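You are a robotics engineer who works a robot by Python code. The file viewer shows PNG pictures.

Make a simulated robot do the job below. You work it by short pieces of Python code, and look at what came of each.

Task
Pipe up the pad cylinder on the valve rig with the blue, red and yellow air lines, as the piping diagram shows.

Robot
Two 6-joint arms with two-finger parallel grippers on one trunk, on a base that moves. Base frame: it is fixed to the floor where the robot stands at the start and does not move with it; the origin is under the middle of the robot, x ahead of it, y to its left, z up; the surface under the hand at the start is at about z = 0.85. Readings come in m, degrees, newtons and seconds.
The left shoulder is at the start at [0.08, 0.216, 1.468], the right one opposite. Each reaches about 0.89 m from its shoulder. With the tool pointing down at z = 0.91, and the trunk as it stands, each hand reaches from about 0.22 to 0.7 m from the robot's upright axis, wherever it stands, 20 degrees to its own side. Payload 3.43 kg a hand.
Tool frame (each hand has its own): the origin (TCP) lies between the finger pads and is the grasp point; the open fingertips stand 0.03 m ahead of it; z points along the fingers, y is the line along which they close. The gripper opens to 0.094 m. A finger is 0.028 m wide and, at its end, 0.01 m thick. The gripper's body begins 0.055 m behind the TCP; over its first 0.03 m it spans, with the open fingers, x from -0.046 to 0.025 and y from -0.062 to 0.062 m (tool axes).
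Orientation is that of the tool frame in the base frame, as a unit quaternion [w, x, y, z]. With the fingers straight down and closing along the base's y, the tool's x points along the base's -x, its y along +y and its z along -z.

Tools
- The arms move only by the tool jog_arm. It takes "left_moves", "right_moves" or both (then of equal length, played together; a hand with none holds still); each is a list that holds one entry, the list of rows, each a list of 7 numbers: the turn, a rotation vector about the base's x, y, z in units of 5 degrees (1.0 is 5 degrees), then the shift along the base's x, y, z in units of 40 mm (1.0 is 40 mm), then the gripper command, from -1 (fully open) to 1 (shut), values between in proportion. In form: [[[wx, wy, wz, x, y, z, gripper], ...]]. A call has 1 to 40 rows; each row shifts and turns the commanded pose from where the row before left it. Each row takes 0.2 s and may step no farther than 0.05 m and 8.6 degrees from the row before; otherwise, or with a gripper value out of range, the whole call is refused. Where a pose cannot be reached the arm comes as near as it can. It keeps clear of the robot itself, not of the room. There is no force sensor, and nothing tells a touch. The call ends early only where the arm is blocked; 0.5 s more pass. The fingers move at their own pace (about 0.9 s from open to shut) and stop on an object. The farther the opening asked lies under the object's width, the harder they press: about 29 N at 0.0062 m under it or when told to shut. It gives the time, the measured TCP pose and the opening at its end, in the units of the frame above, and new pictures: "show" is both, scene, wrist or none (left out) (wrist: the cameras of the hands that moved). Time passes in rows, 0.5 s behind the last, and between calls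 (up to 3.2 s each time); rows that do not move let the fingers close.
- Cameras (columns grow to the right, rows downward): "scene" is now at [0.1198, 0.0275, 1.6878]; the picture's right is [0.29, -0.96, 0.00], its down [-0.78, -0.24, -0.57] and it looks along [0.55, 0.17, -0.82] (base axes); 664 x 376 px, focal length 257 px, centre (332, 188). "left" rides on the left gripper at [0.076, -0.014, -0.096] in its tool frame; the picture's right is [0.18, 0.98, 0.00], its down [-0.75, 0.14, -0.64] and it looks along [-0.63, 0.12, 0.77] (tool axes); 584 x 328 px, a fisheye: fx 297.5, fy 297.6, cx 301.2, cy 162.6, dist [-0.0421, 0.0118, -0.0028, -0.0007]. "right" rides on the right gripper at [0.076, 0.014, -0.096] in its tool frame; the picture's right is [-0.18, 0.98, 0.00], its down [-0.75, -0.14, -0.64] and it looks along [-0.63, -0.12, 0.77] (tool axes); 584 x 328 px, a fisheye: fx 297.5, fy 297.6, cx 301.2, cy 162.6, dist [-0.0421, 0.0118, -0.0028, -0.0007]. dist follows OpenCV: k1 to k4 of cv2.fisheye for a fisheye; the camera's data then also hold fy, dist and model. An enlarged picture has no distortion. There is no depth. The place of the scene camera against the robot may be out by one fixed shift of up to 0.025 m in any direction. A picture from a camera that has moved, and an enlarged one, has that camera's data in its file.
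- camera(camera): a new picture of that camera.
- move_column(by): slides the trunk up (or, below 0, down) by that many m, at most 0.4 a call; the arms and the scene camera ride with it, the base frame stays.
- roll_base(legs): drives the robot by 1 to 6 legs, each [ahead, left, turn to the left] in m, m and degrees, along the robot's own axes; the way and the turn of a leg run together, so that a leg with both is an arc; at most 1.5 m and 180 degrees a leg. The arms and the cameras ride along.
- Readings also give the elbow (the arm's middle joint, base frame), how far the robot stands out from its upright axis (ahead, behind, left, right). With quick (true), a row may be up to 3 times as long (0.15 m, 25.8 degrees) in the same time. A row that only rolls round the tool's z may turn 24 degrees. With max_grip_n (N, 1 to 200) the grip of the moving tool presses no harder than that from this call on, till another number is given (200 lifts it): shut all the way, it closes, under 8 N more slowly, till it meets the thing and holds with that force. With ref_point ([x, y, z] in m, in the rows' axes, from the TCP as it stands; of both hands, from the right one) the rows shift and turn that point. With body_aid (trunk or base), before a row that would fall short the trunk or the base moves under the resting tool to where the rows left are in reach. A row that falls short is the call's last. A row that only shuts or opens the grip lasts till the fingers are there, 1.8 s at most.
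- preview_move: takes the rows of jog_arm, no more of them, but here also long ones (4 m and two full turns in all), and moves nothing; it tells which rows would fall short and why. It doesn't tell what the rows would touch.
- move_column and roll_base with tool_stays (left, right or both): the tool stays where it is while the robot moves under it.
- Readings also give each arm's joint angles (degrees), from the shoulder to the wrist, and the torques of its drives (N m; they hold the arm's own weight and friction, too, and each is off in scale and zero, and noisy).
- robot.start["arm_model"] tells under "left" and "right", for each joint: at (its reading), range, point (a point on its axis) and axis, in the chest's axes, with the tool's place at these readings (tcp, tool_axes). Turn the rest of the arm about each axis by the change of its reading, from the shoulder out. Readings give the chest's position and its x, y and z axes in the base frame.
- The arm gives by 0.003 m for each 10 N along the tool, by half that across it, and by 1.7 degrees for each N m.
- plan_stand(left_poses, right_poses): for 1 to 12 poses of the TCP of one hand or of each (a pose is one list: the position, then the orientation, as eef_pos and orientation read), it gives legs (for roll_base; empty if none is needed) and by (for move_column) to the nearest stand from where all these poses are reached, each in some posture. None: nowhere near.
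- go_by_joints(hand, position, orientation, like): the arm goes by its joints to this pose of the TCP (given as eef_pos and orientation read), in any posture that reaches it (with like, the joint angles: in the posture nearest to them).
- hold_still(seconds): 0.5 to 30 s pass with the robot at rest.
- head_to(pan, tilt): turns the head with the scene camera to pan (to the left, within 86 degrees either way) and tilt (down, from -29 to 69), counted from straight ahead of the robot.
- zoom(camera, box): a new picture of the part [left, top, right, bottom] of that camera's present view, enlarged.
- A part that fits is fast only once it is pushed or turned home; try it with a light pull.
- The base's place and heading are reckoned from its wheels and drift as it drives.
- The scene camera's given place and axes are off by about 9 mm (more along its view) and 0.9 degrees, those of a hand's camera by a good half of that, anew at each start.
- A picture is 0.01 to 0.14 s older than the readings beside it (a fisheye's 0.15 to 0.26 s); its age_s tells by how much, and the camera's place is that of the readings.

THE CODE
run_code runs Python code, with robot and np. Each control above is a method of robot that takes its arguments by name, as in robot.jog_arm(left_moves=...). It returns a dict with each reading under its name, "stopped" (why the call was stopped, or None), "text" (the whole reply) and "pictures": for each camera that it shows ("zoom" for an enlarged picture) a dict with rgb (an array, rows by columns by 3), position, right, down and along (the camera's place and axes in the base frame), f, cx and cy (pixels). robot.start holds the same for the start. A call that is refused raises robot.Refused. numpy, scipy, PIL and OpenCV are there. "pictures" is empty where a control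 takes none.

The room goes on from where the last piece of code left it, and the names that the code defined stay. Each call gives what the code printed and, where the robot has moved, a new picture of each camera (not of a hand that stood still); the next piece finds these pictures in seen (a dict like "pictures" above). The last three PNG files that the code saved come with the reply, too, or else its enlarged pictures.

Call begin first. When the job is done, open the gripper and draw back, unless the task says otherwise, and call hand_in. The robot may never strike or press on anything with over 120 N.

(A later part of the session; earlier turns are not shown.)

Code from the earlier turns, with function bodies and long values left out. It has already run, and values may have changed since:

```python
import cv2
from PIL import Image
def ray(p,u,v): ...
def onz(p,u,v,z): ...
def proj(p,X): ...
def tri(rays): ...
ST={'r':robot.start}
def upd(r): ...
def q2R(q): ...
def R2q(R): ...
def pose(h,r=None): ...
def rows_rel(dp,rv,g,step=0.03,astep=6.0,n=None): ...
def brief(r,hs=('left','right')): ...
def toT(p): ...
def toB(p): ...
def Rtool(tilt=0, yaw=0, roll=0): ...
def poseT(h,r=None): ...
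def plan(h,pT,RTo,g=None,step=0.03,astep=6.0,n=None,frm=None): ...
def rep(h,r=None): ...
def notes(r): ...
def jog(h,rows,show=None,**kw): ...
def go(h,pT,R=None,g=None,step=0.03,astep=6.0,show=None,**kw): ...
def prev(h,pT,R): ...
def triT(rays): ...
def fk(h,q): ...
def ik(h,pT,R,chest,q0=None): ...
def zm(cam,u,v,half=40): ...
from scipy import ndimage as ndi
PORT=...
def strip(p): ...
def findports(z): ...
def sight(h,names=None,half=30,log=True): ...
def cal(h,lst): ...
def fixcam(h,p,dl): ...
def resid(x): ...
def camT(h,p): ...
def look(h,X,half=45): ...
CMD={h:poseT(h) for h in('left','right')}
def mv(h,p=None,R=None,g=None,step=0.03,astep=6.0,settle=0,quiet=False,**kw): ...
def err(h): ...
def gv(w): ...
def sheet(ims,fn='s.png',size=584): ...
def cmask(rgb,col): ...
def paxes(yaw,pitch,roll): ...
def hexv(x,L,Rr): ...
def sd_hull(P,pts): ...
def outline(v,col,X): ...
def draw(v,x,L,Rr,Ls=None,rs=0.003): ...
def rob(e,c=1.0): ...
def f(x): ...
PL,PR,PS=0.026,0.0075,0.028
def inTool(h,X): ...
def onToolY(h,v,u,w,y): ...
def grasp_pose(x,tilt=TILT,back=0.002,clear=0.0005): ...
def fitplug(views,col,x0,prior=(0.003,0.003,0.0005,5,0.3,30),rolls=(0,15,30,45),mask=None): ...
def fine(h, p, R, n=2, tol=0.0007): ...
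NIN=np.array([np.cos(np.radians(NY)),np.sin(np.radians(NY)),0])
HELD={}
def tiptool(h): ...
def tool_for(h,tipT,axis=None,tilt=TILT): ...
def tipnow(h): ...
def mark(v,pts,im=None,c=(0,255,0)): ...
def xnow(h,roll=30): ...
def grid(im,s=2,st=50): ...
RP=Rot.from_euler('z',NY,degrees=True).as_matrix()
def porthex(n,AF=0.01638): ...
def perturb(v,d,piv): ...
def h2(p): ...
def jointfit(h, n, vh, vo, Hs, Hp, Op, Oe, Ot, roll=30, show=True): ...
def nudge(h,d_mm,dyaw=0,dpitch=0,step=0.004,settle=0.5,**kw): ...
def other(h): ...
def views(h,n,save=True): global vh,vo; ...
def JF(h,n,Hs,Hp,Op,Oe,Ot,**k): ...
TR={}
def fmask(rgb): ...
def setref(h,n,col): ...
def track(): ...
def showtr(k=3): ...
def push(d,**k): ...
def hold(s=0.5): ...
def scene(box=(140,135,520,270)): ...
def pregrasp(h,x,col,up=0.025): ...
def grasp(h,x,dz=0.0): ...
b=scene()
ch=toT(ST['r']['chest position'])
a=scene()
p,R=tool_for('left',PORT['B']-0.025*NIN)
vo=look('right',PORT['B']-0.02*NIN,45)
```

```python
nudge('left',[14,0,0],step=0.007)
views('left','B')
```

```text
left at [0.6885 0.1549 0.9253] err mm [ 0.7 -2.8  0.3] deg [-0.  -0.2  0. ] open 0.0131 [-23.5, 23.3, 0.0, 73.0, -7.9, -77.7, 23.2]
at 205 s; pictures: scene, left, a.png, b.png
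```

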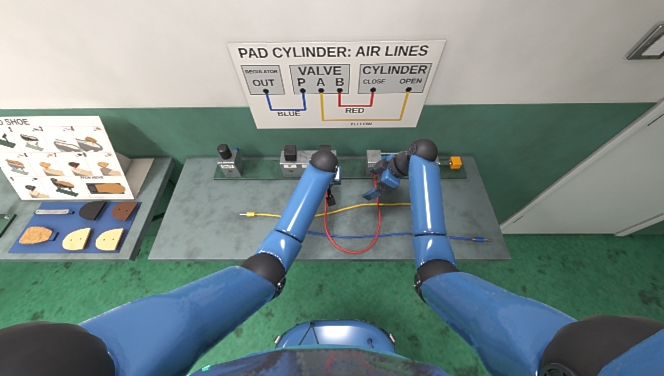

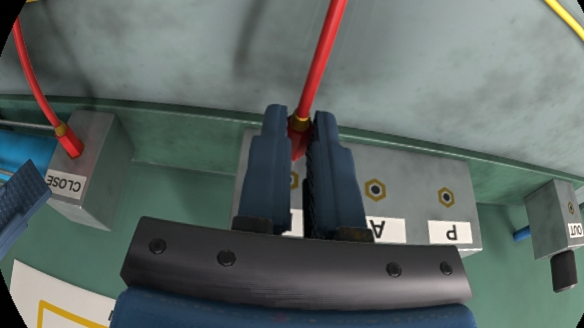

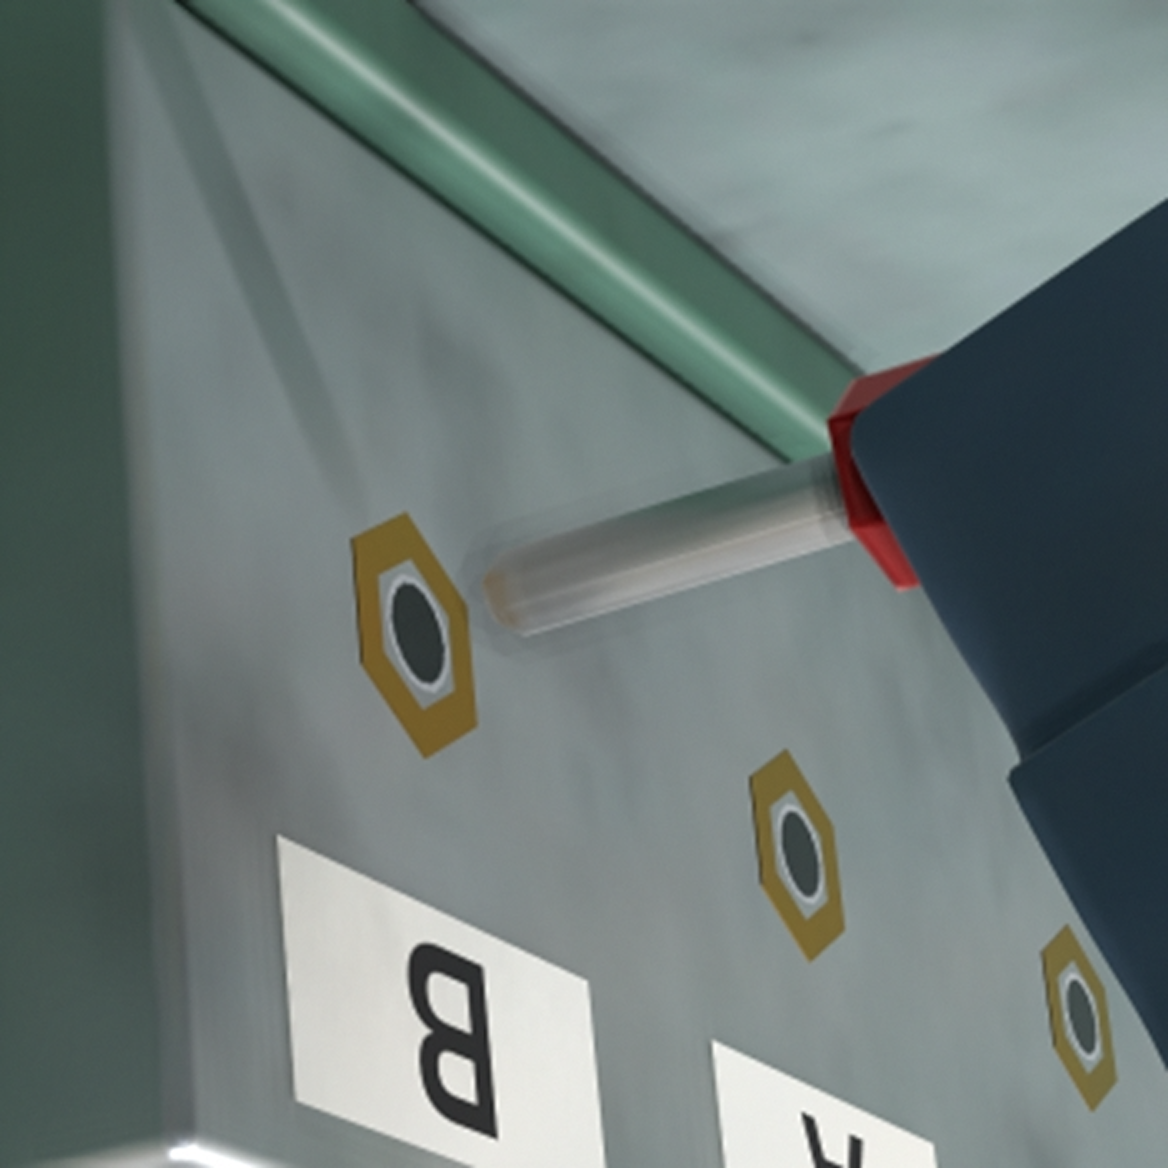

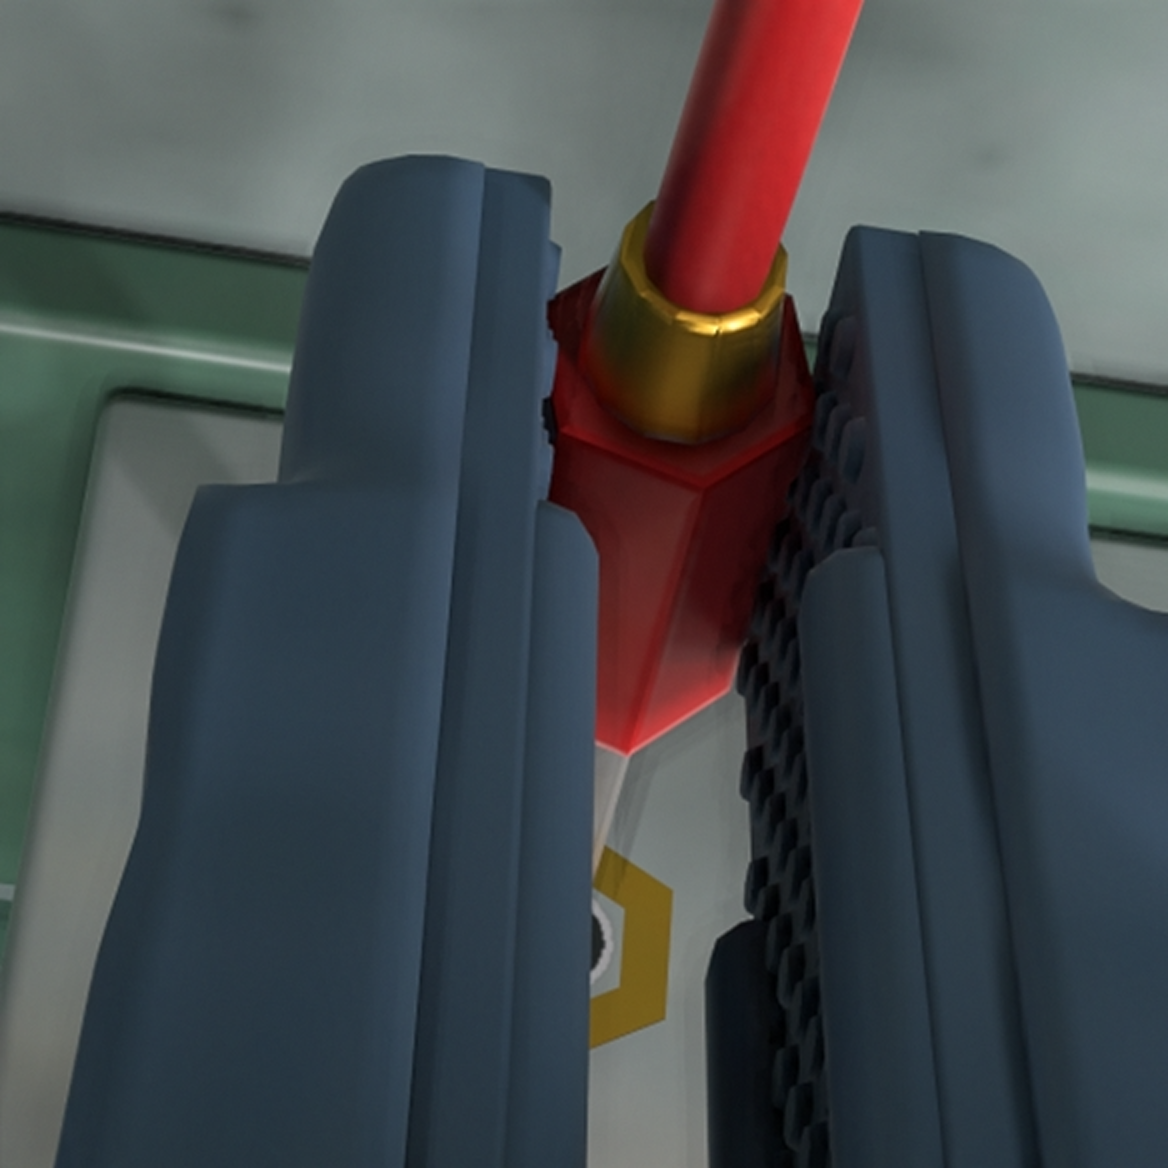

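```python
xx,held=JF('left','B',{1:(701,489),0:(811,424),5:(791,297),2:(560,430),7:(626,754),6:(729,690)},{5:(672,891),0:(665,1018)},(418,633),[(826,454),(515,548),(852,540),(535,634)],(514,592),roll=24)
```

```text
cost 4.9 tip-port mm [-8.84 -1.36 -0.31] yaw,pitch,roll [ 0.76  0.61 18.11] dims [25.5994  7.3608  3.0606]
 holder corr [ 0.0001 -0.0006 -0.0002 -0.0085 -0.0033 -0.1051] obs corr [ 0.0002 -0.0001  0.0001  0.0058 -0.0244 -0.0309]
 held (array([-0.0054,  0.0016,  0.0305]), array([-0.9422,  0.0145,  0.3347]))
at 205 s; pictures: s.png
```

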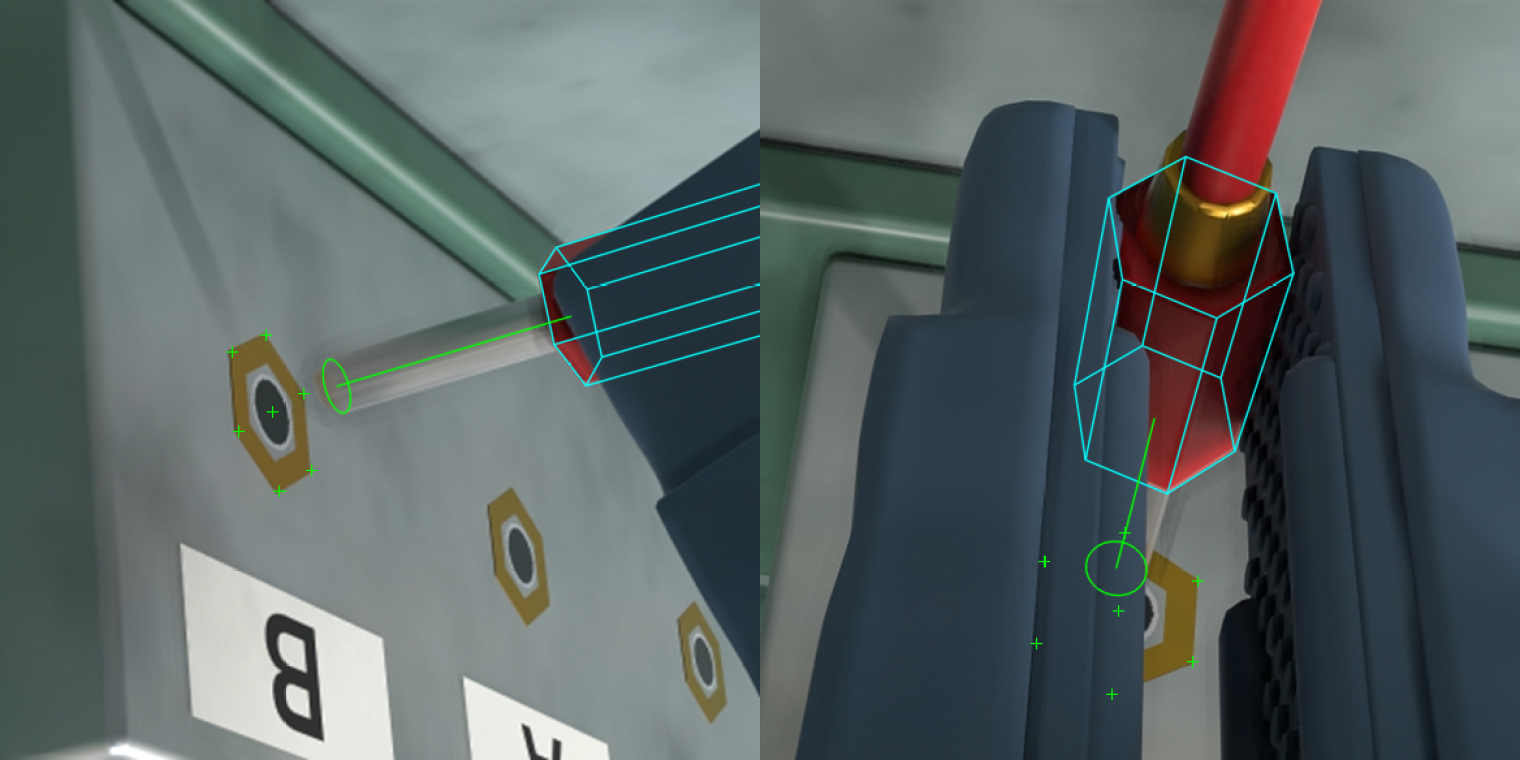

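```python
HELD['left']=held
nudge('left',[4.5,1.36,0.31],dyaw=-0.6,dpitch=-0.5,step=0.002)
views('left','B');print(ST['r']['left_joint torques'])
```

```text
left at [0.6921 0.1589 0.9265] err mm [-0.4 -0.8  0.7] deg [ 0.2 -0.3 -0.2] open 0.0131 [-22.8, 24.3, 0.0, 71.9, -7.3, -77.9, 21.6]
[-0.07, 21.48, 0.68, 8.6, -0.21, 0.15, -0.08]
at 207 s; pictures: scene, left, a.png, b.png
```

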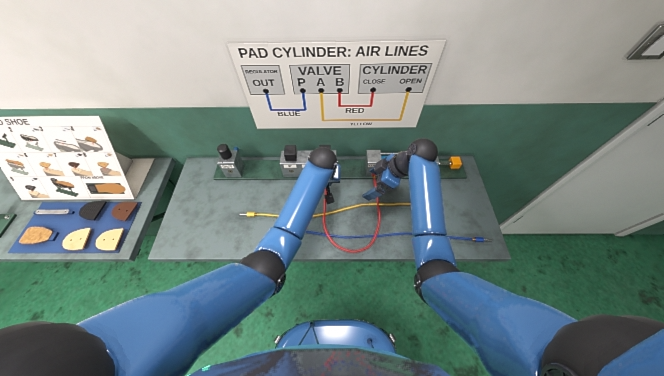

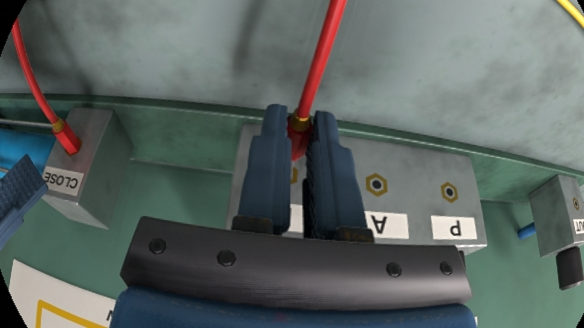

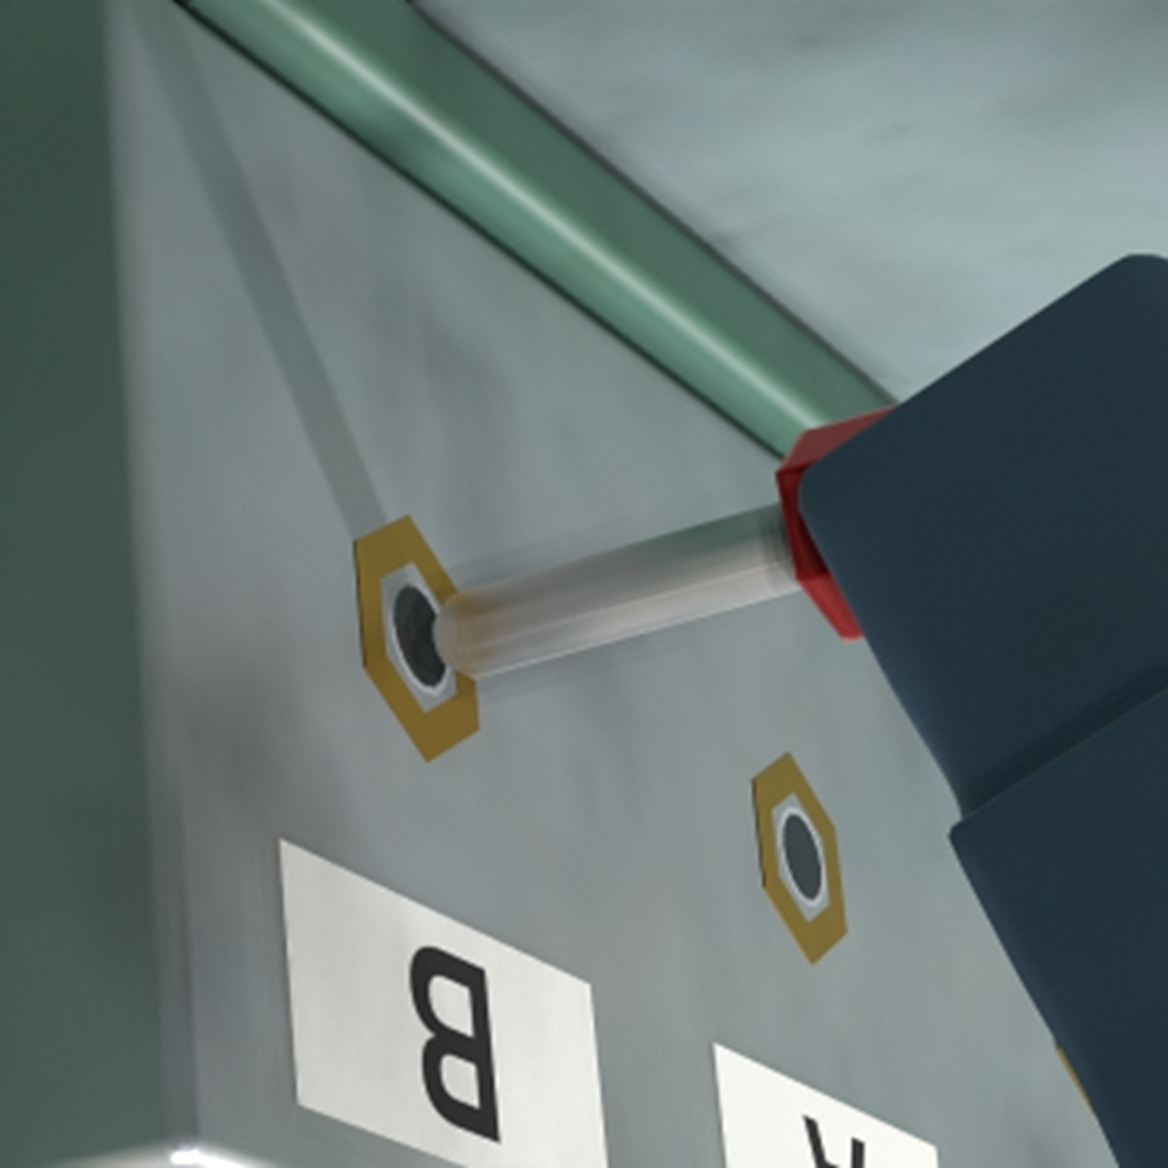

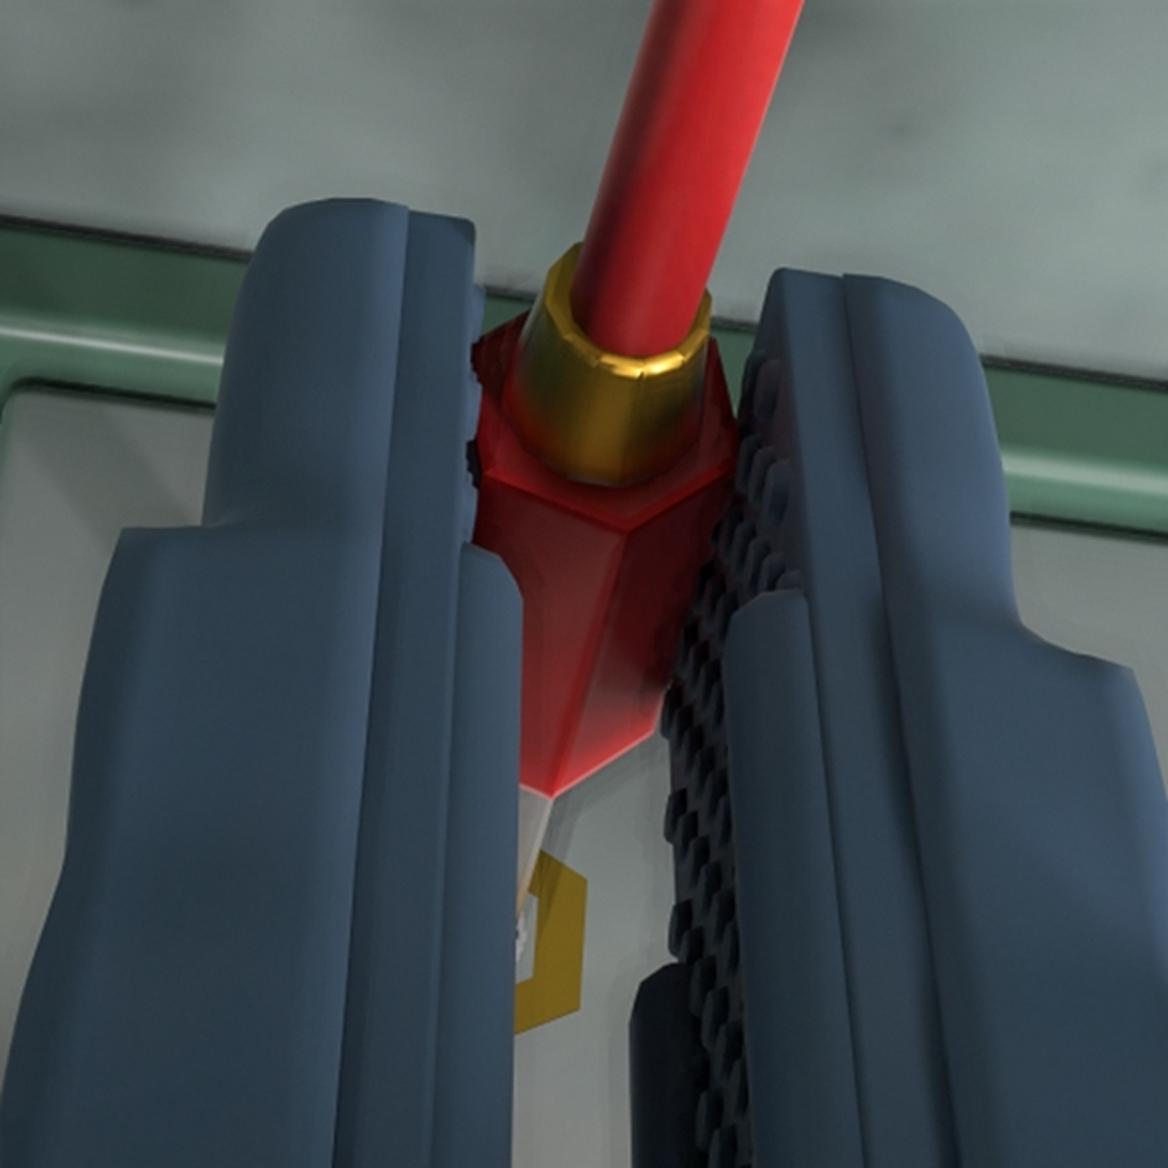

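```python
xx,held=JF('left','B',{1:(626,531),0:(735,466),5:(715,339),2:(484,472),7:(551,797),6:(654,733)},{5:(587,880),0:(580,1008)},(421,637),[(778,505),(460,596),(800,589),(482,675)],(466,637),roll=18)
```

```text
cost 5.1 tip-port mm [-3.61  0.43  0.73] yaw,pitch,roll [ 0.23  0.   18.22] dims [25.7145  7.3552  2.9462]
 holder corr [-0.0001 -0.0004 -0.0015 -0.0054  0.0566 -0.0502] obs corr [ 0.0003 -0.0003 -0.0001 -0.0256 -0.0583 -0.024 ]
 held (array([-0.0079, -0.0003,  0.0297]), array([-0.941 ,  0.0184,  0.3378]))
at 207 s; pictures: s.png
```

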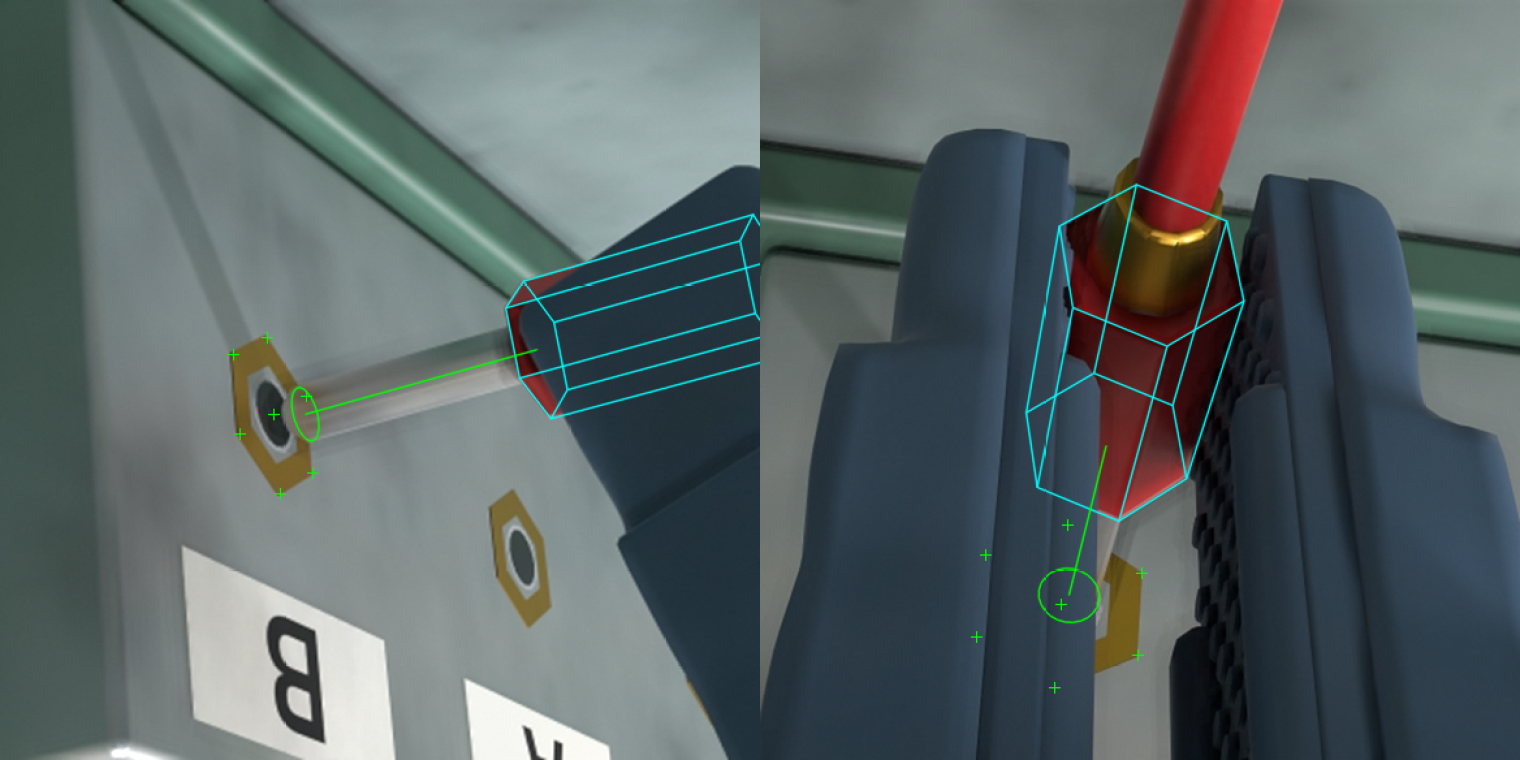

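```python
def fmask(rgb):
    hsv=cv2.cvtColor(cv2.GaussianBlur(rgb,(0,0),1.0),cv2.COLOR_RGB2HSV).astype(int);H,S,Vv=hsv[...,0],hsv[...,1],hsv[...,2]
    m=(H>=98)&(H<=116)&(S>60)&(S<150)&(Vv>25)
    m=ndi.binary_opening(m,iterations=4);lab,n=ndi.label(m)
    return lab==1+np.argmax(np.bincount(lab.ravel())[1:]) if n else m
def tq(h): return ST['r'][h+'_joint torques'][5]
def enter(h,n,col):
    setref(h,n,col);TR['t0']=tq(h)
    for d in(2.5,2.5,2.5,2.5):
        push(d)
        if tq(h)-TR['t0']>1.4: print('RESISTANCE');return False
    return True
nudge('left',[0,-0.4,-0.7],quiet=True)
print(enter('left','B','red'));I=TR['ims'];TR['ims']=[I[0],I[2],I[-1]];showtr()
```

```text
cmd 0.0 finger 0.0 lag 0.0 | sleeve px 0 | open 0.0131 [-0.18, 21.4, 0.59, 8.52, -0.21, 0.16, -0.09]
cmd 2.5 finger 3.6 lag -1.1 | sleeve px 0 | open 0.0131 [-0.13, 21.02, 0.64, 8.68, -0.21, 0.16, -0.08]
cmd 5.0 finger 6.0 lag -1.0 | sleeve px 0 | open 0.0131 [-0.13, 21.14, 0.69, 8.62, -0.22, 0.15, -0.08]
cmd 7.5 finger 8.3 lag -0.8 | sleeve px 0 | open 0.0131 [-0.17, 21.25, 0.59, 8.55, -0.17, 0.16, -0.09]
cmd 10.0 finger 10.5 lag -0.5 | sleeve px 0 | open 0.0131 [-0.12, 22.17, 0.6, 8.28, -0.2, 0.16, -0.1]
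True
at 213 s; pictures: scene, left, s.png
```

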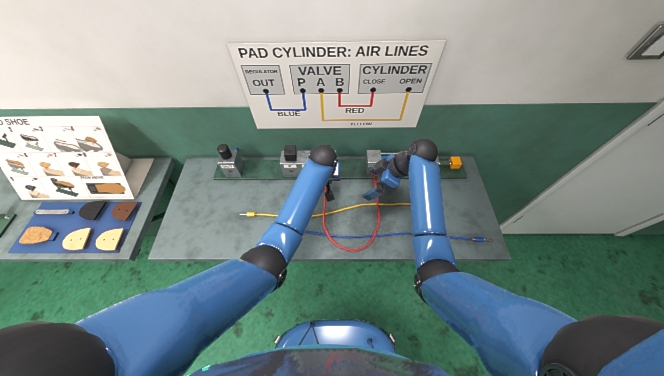

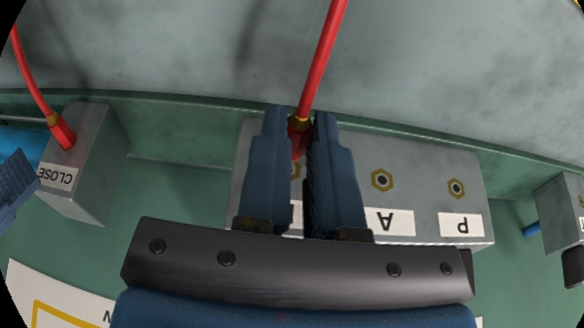

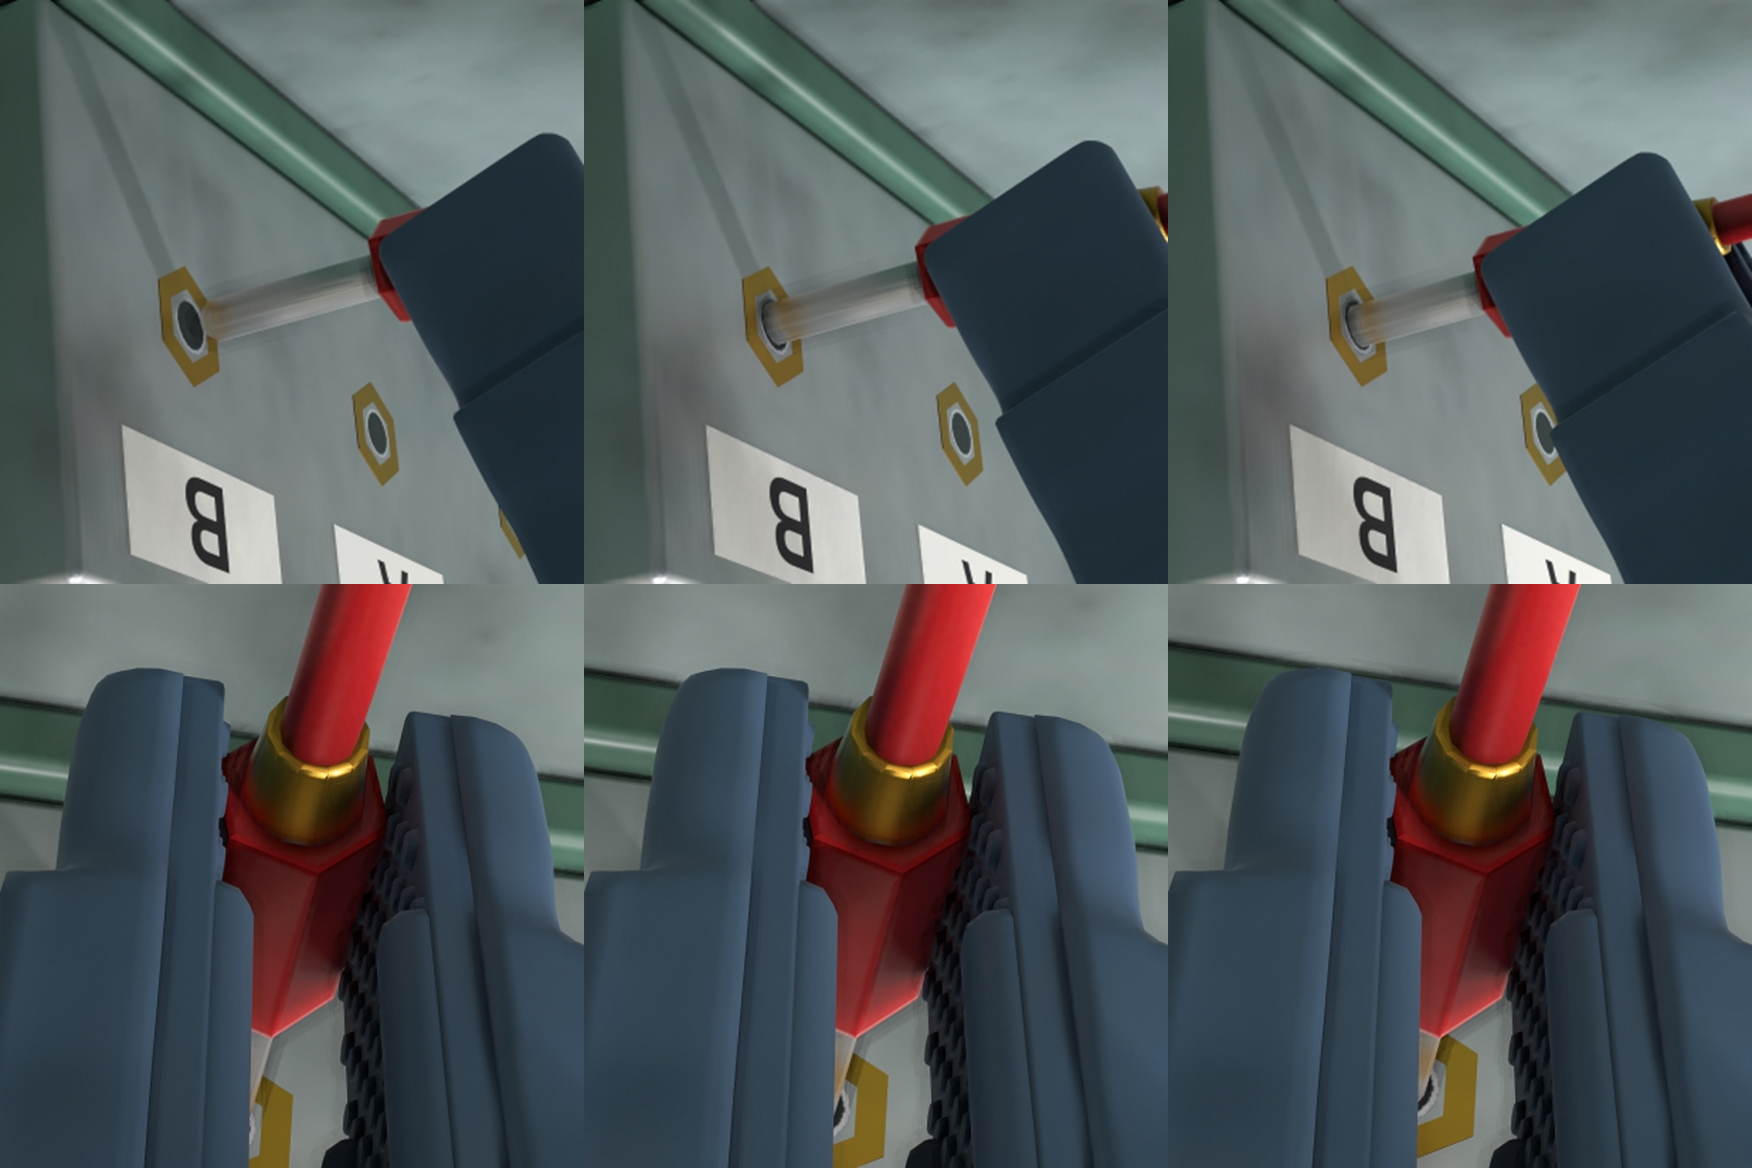

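```python
def seat(lim=3.9,maxcmd=46):
    h=TR['h']
    while True:
        cm=((CMD[h][0]-TR['cmd0'])@RP*1000)[0]
        if cm>=maxcmd: print('max travel');break
        push(4 if cm<28 else 2)
        if tq(h)-TR['t0']>lim: break
seat();showtr()
```

```text
cmd 14.0 finger 14.3 lag -0.3 | sleeve px 0 | open 0.0131 [0.07, 23.0, 0.64, 8.78, -0.29, 0.45, -0.09]
cmd 18.0 finger 17.9 lag 0.1 | sleeve px 0 | open 0.0131 [0.17, 23.74, 0.7, 9.09, -0.35, 0.53, -0.09]
cmd 22.0 finger 21.9 lag 0.1 | sleeve px -10 | open 0.0122 [0.53, 24.93, 0.66, 8.97, -0.48, 0.76, -0.08]
cmd 26.0 finger 23.4 lag 2.6 | sleeve px -10 | open 0.0121 [1.0, 27.71, 0.69, 10.06, -0.7, 1.43, -0.08]
cmd 30.0 finger 26.3 lag 3.7 | sleeve px -10 | open 0.0121 [2.12, 28.82, 0.6, 9.6, -1.03, 1.79, -0.09]
cmd 32.0 finger 28.3 lag 3.7 | sleeve px -10 | open 0.0121 [1.51, 29.14, 0.71, 10.28, -0.87, 1.73, -0.08]
cmd 34.0 finger 30.1 lag 3.9 | sleeve px -10 | open 0.0121 [1.97, 29.49, 0.59, 10.5, -1.05, 1.74, -0.06]
cmd 36.0 finger 32.1 lag 3.9 | sleeve px -9 | open 0.0121 [1.53, 29.42, 0.56, 10.61, -0.91, 1.71, -0.09]
cmd 38.0 finger 34.2 lag 3.8 | sleeve px -9 | open 0.0121 [1.99, 29.43, 0.68, 10.7, -1.08, 1.68, -0.07]
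cmd 40.0 finger 35.6 lag 4.4 | sleeve px 10 | open 0.0121 [1.91, 31.76, 0.64, 11.11, -1.04, 2.17, -0.05]
cmd 42.0 finger 35.9 lag 6.1 | sleeve px 10 | open 0.0121 [2.03, 31.19, 0.65, 11.13, -1.07, 2.4, -0.07]
cmd 44.0 finger 36.4 lag 7.6 | sleeve px 9 | open 0.0121 [2.63, 33.17, 0.7, 11.51, -1.25, 2.87, -0.09]
cmd 46.0 finger 37.2 lag 8.8 | sleeve px 10 | open 0.0121 [3.29, 37.64, 0.65, 12.7, -1.56, 3.82, -0.08]
max travel
at 226 s; pictures: scene, right, left, s.png
```

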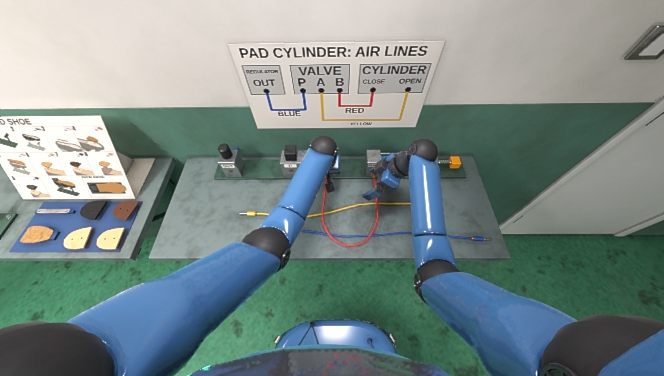

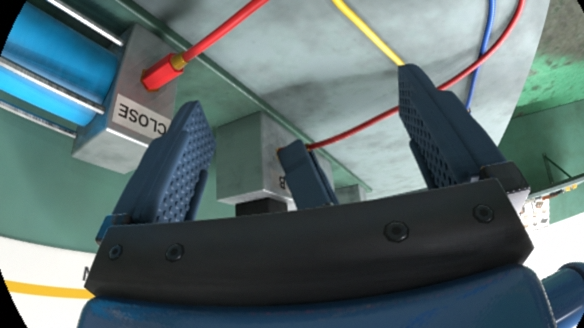

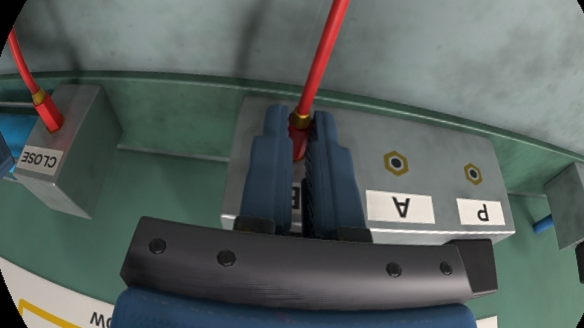

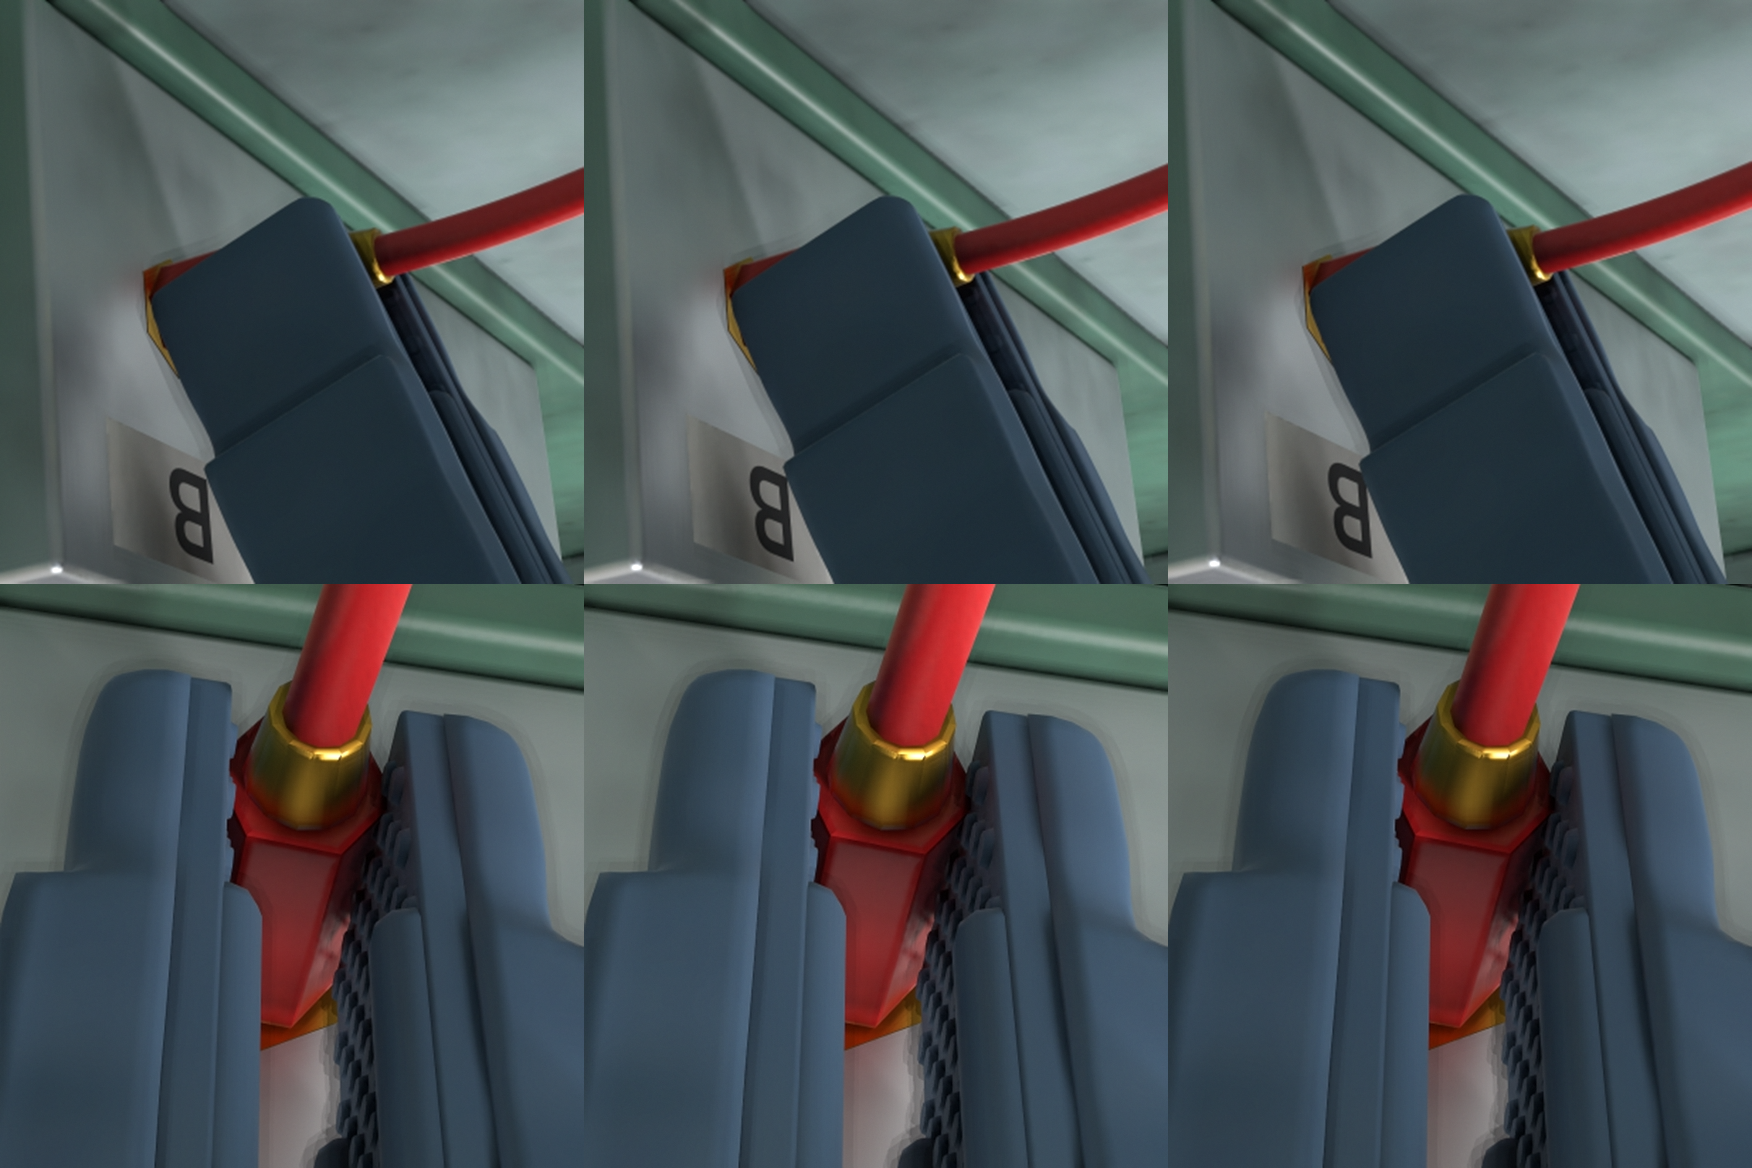

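```python
def cmdpos(): return ((CMD[TR['h']][0]-TR['cmd0'])@RP*1000)[0]
def relax_to(t,stepmax=5):
    # move along the port axis until the wrist torque is t above its free value
    h=TR['h']
    for i in range(8):
        e=t-(tq(h)-TR['t0'])
        if abs(e)<0.22: break
        push(float(np.clip(e/0.36,-stepmax,stepmax)))
def finish():
    h=TR['h']
    relax_to(-0.8);a=TR['ims'][-1]
    relax_to(2.3);relax_to(0.15)
    mv(h,g=gv(0.03),settle=0.5,quiet=True);track();b=TR['ims'][-1]
    mv(h,CMD[h][0]+[-0.01,0,0.02],step=0.01,quiet=True)
    mv(h,CMD[h][0]+[-0.03,0,0.04],step=0.02,settle=0.5);track()
    TR['ims']=[a,b,TR['ims'][-1]];showtr()
finish()
```

```text
cmd 41.0 finger 35.8 lag 5.2 | sleeve px 10 | open 0.0121 [2.02, 30.89, 0.65, 11.1, -1.11, 2.45, -0.1]
cmd 36.0 finger 34.5 lag 1.5 | sleeve px 12 | open 0.0121 [0.79, 27.12, 0.61, 10.23, -0.67, 1.25, -0.09]
cmd 31.0 finger 33.2 lag -2.2 | sleeve px 9 | open 0.0121 [-0.56, 20.5, 0.67, 8.11, -0.07, -0.24, -0.1]
cmd 29.9 finger 33.1 lag -3.3 | sleeve px 8 | open 0.0121 [-0.94, 19.11, 0.64, 7.62, 0.07, -0.57, -0.1]
cmd 34.9 finger 34.6 lag 0.3 | sleeve px 10 | open 0.0121 [0.47, 25.35, 0.59, 9.0, -0.46, 0.78, -0.12]
cmd 39.6 finger 35.6 lag 4.0 | sleeve px 10 | open 0.0121 [1.51, 29.73, 0.67, 9.84, -0.82, 1.85, -0.11]
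cmd 41.3 finger 35.8 lag 5.5 | sleeve px 9 | open 0.0121 [2.63, 30.87, 0.7, 10.42, -1.23, 2.25, -0.1]
cmd 36.3 finger 34.9 lag 1.4 | sleeve px 9 | open 0.0121 [1.09, 26.85, 0.66, 9.35, -0.71, 1.34, -0.09]
cmd 33.4 finger 34.1 lag -0.7 | sleeve px 10 | open 0.0121 [0.89, 22.46, 0.67, 8.44, -0.6, 0.44, -0.09]
cmd 33.4 finger 38.3 lag -5.0 | sleeve px 17 | open 0.0300 [-0.13, 23.36, 0.73, 8.41, -0.22, 0.13, -0.09]
left at [0.6857 0.1586 0.9855] err mm [-0.2 -0.3  0.4] deg [-0.   0.1 -0.2] open 0.03 [-23.2, 24.1, 0.0, 82.9, -7.0, -88.9, 20.6]
cmd -6.6 finger nan lag nan | sleeve px -224 | open 0.0300 [-0.12, 21.73, 0.61, 8.11, -0.21, 0.15, -0.1]
at 241 s; pictures: scene, right, left, s.png
```

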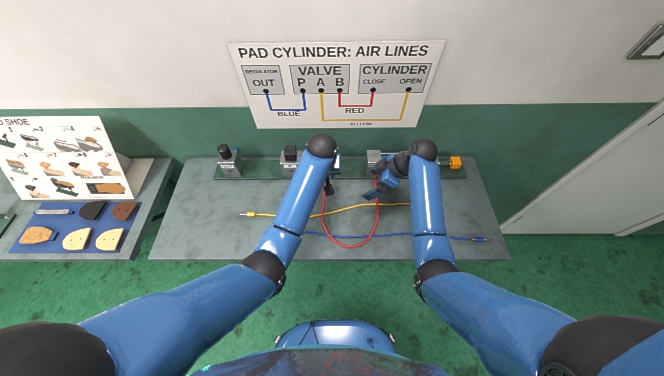

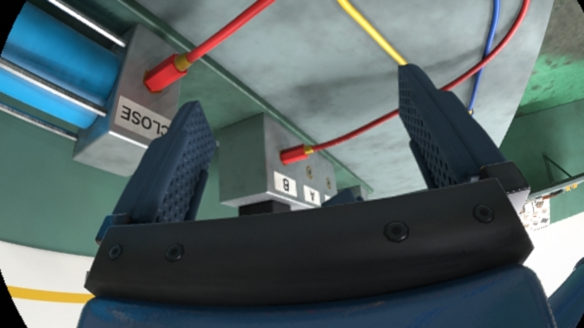

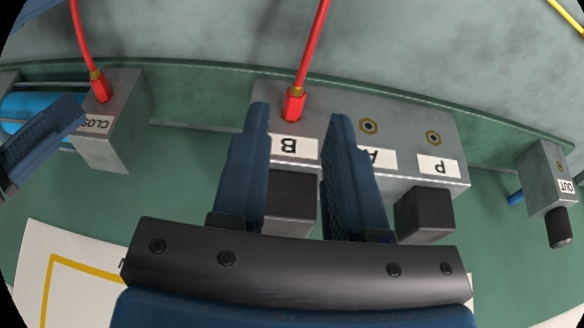

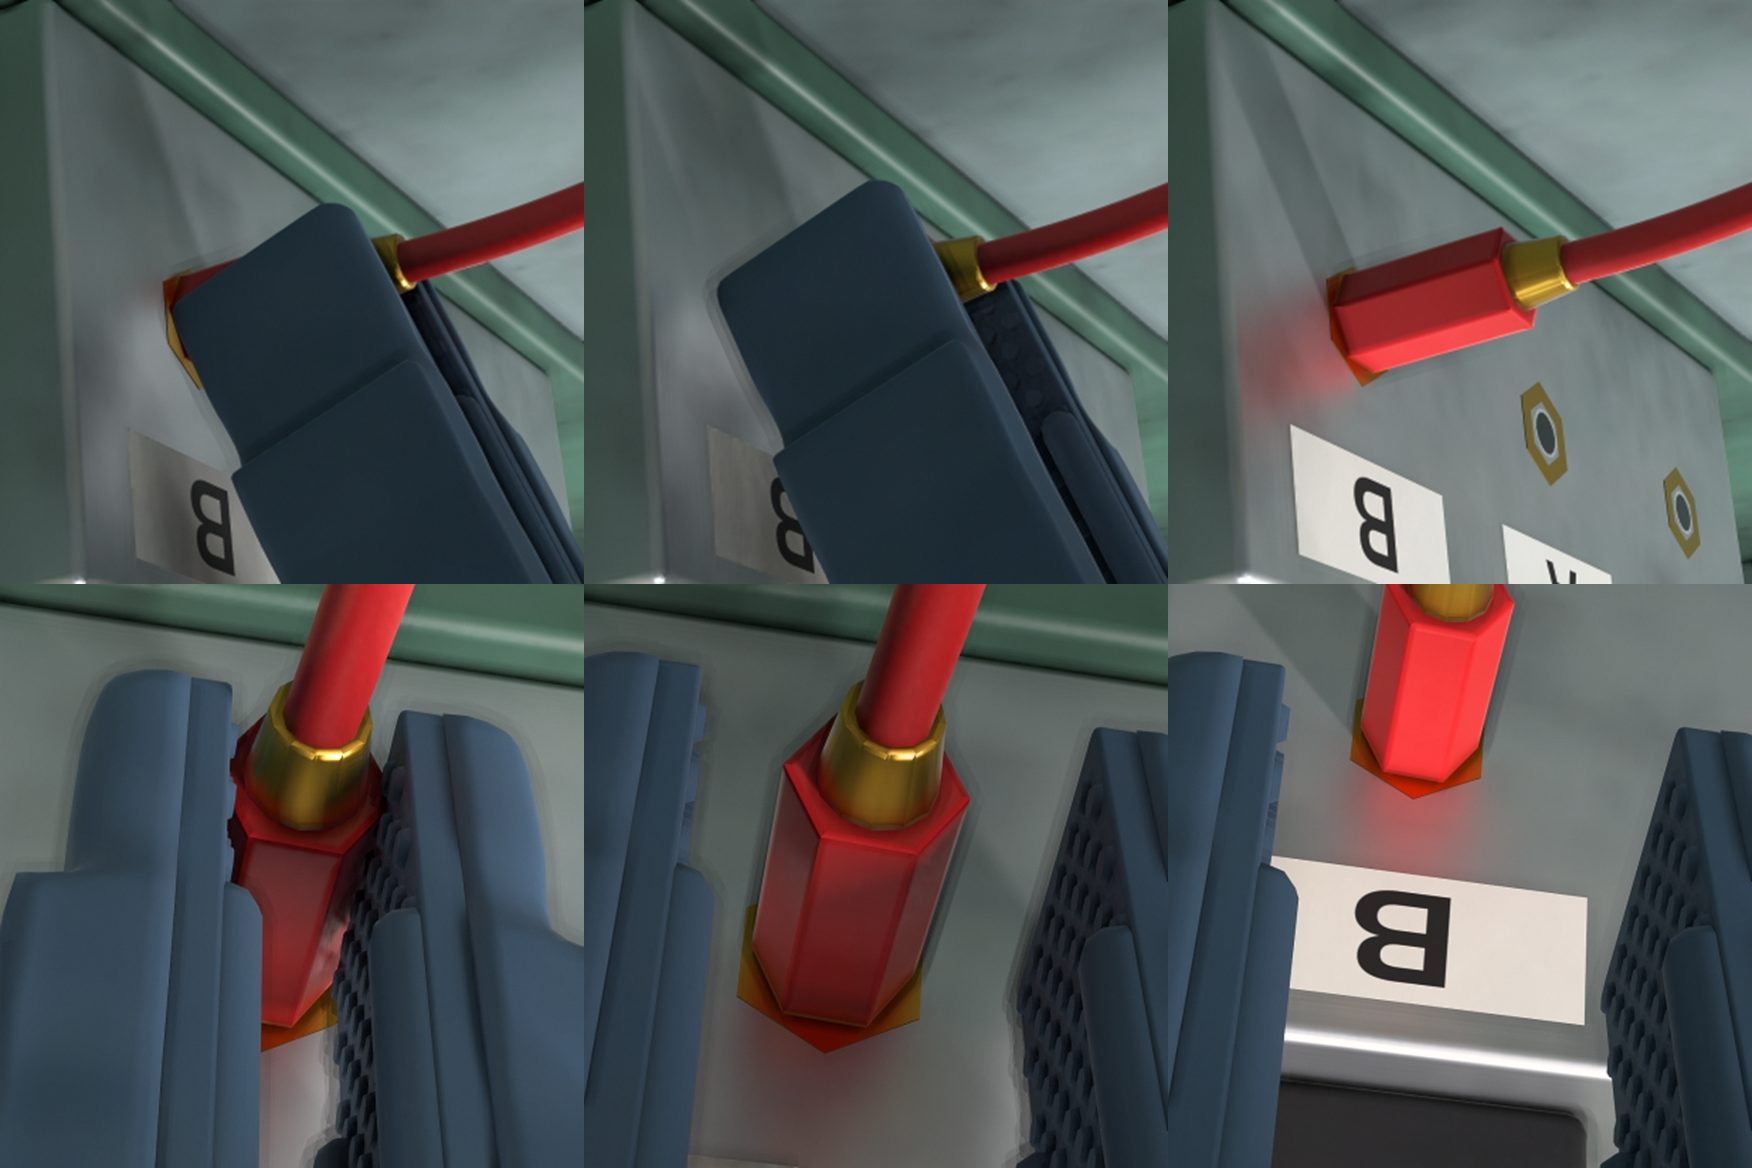

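```python
mv('left',[0.60,0.28,1.02],Rtool(25,0),quiet=True)
mv('right',[0.61,-0.10,1.0],Rtool(25,20),g=gv(0.032),quiet=True)
mv('right',[0.59,-0.17,0.97],Rtool(15,-35),settle=0.5)
S=camT('scene',robot.camera(camera='scene')['pictures']['scene'])
X=onz(S,427,203,0.857);print(X)
V=[look('right',X,60)]
sheet([mark(v,[X]) for v in V])
```

```text
right at [ 0.5889 -0.1716  0.968 ] err mm [-1.1 -1.6 -2. ] deg [ 0.1 -0.   0.2] open 0.0324 [9.7, 7.0, 0.0, 105.1, -6.3, -98.4, 23.6]
[ 0.6374 -0.1951  0.857 ]
at 248 s; pictures: scene, right, left, s.png
```

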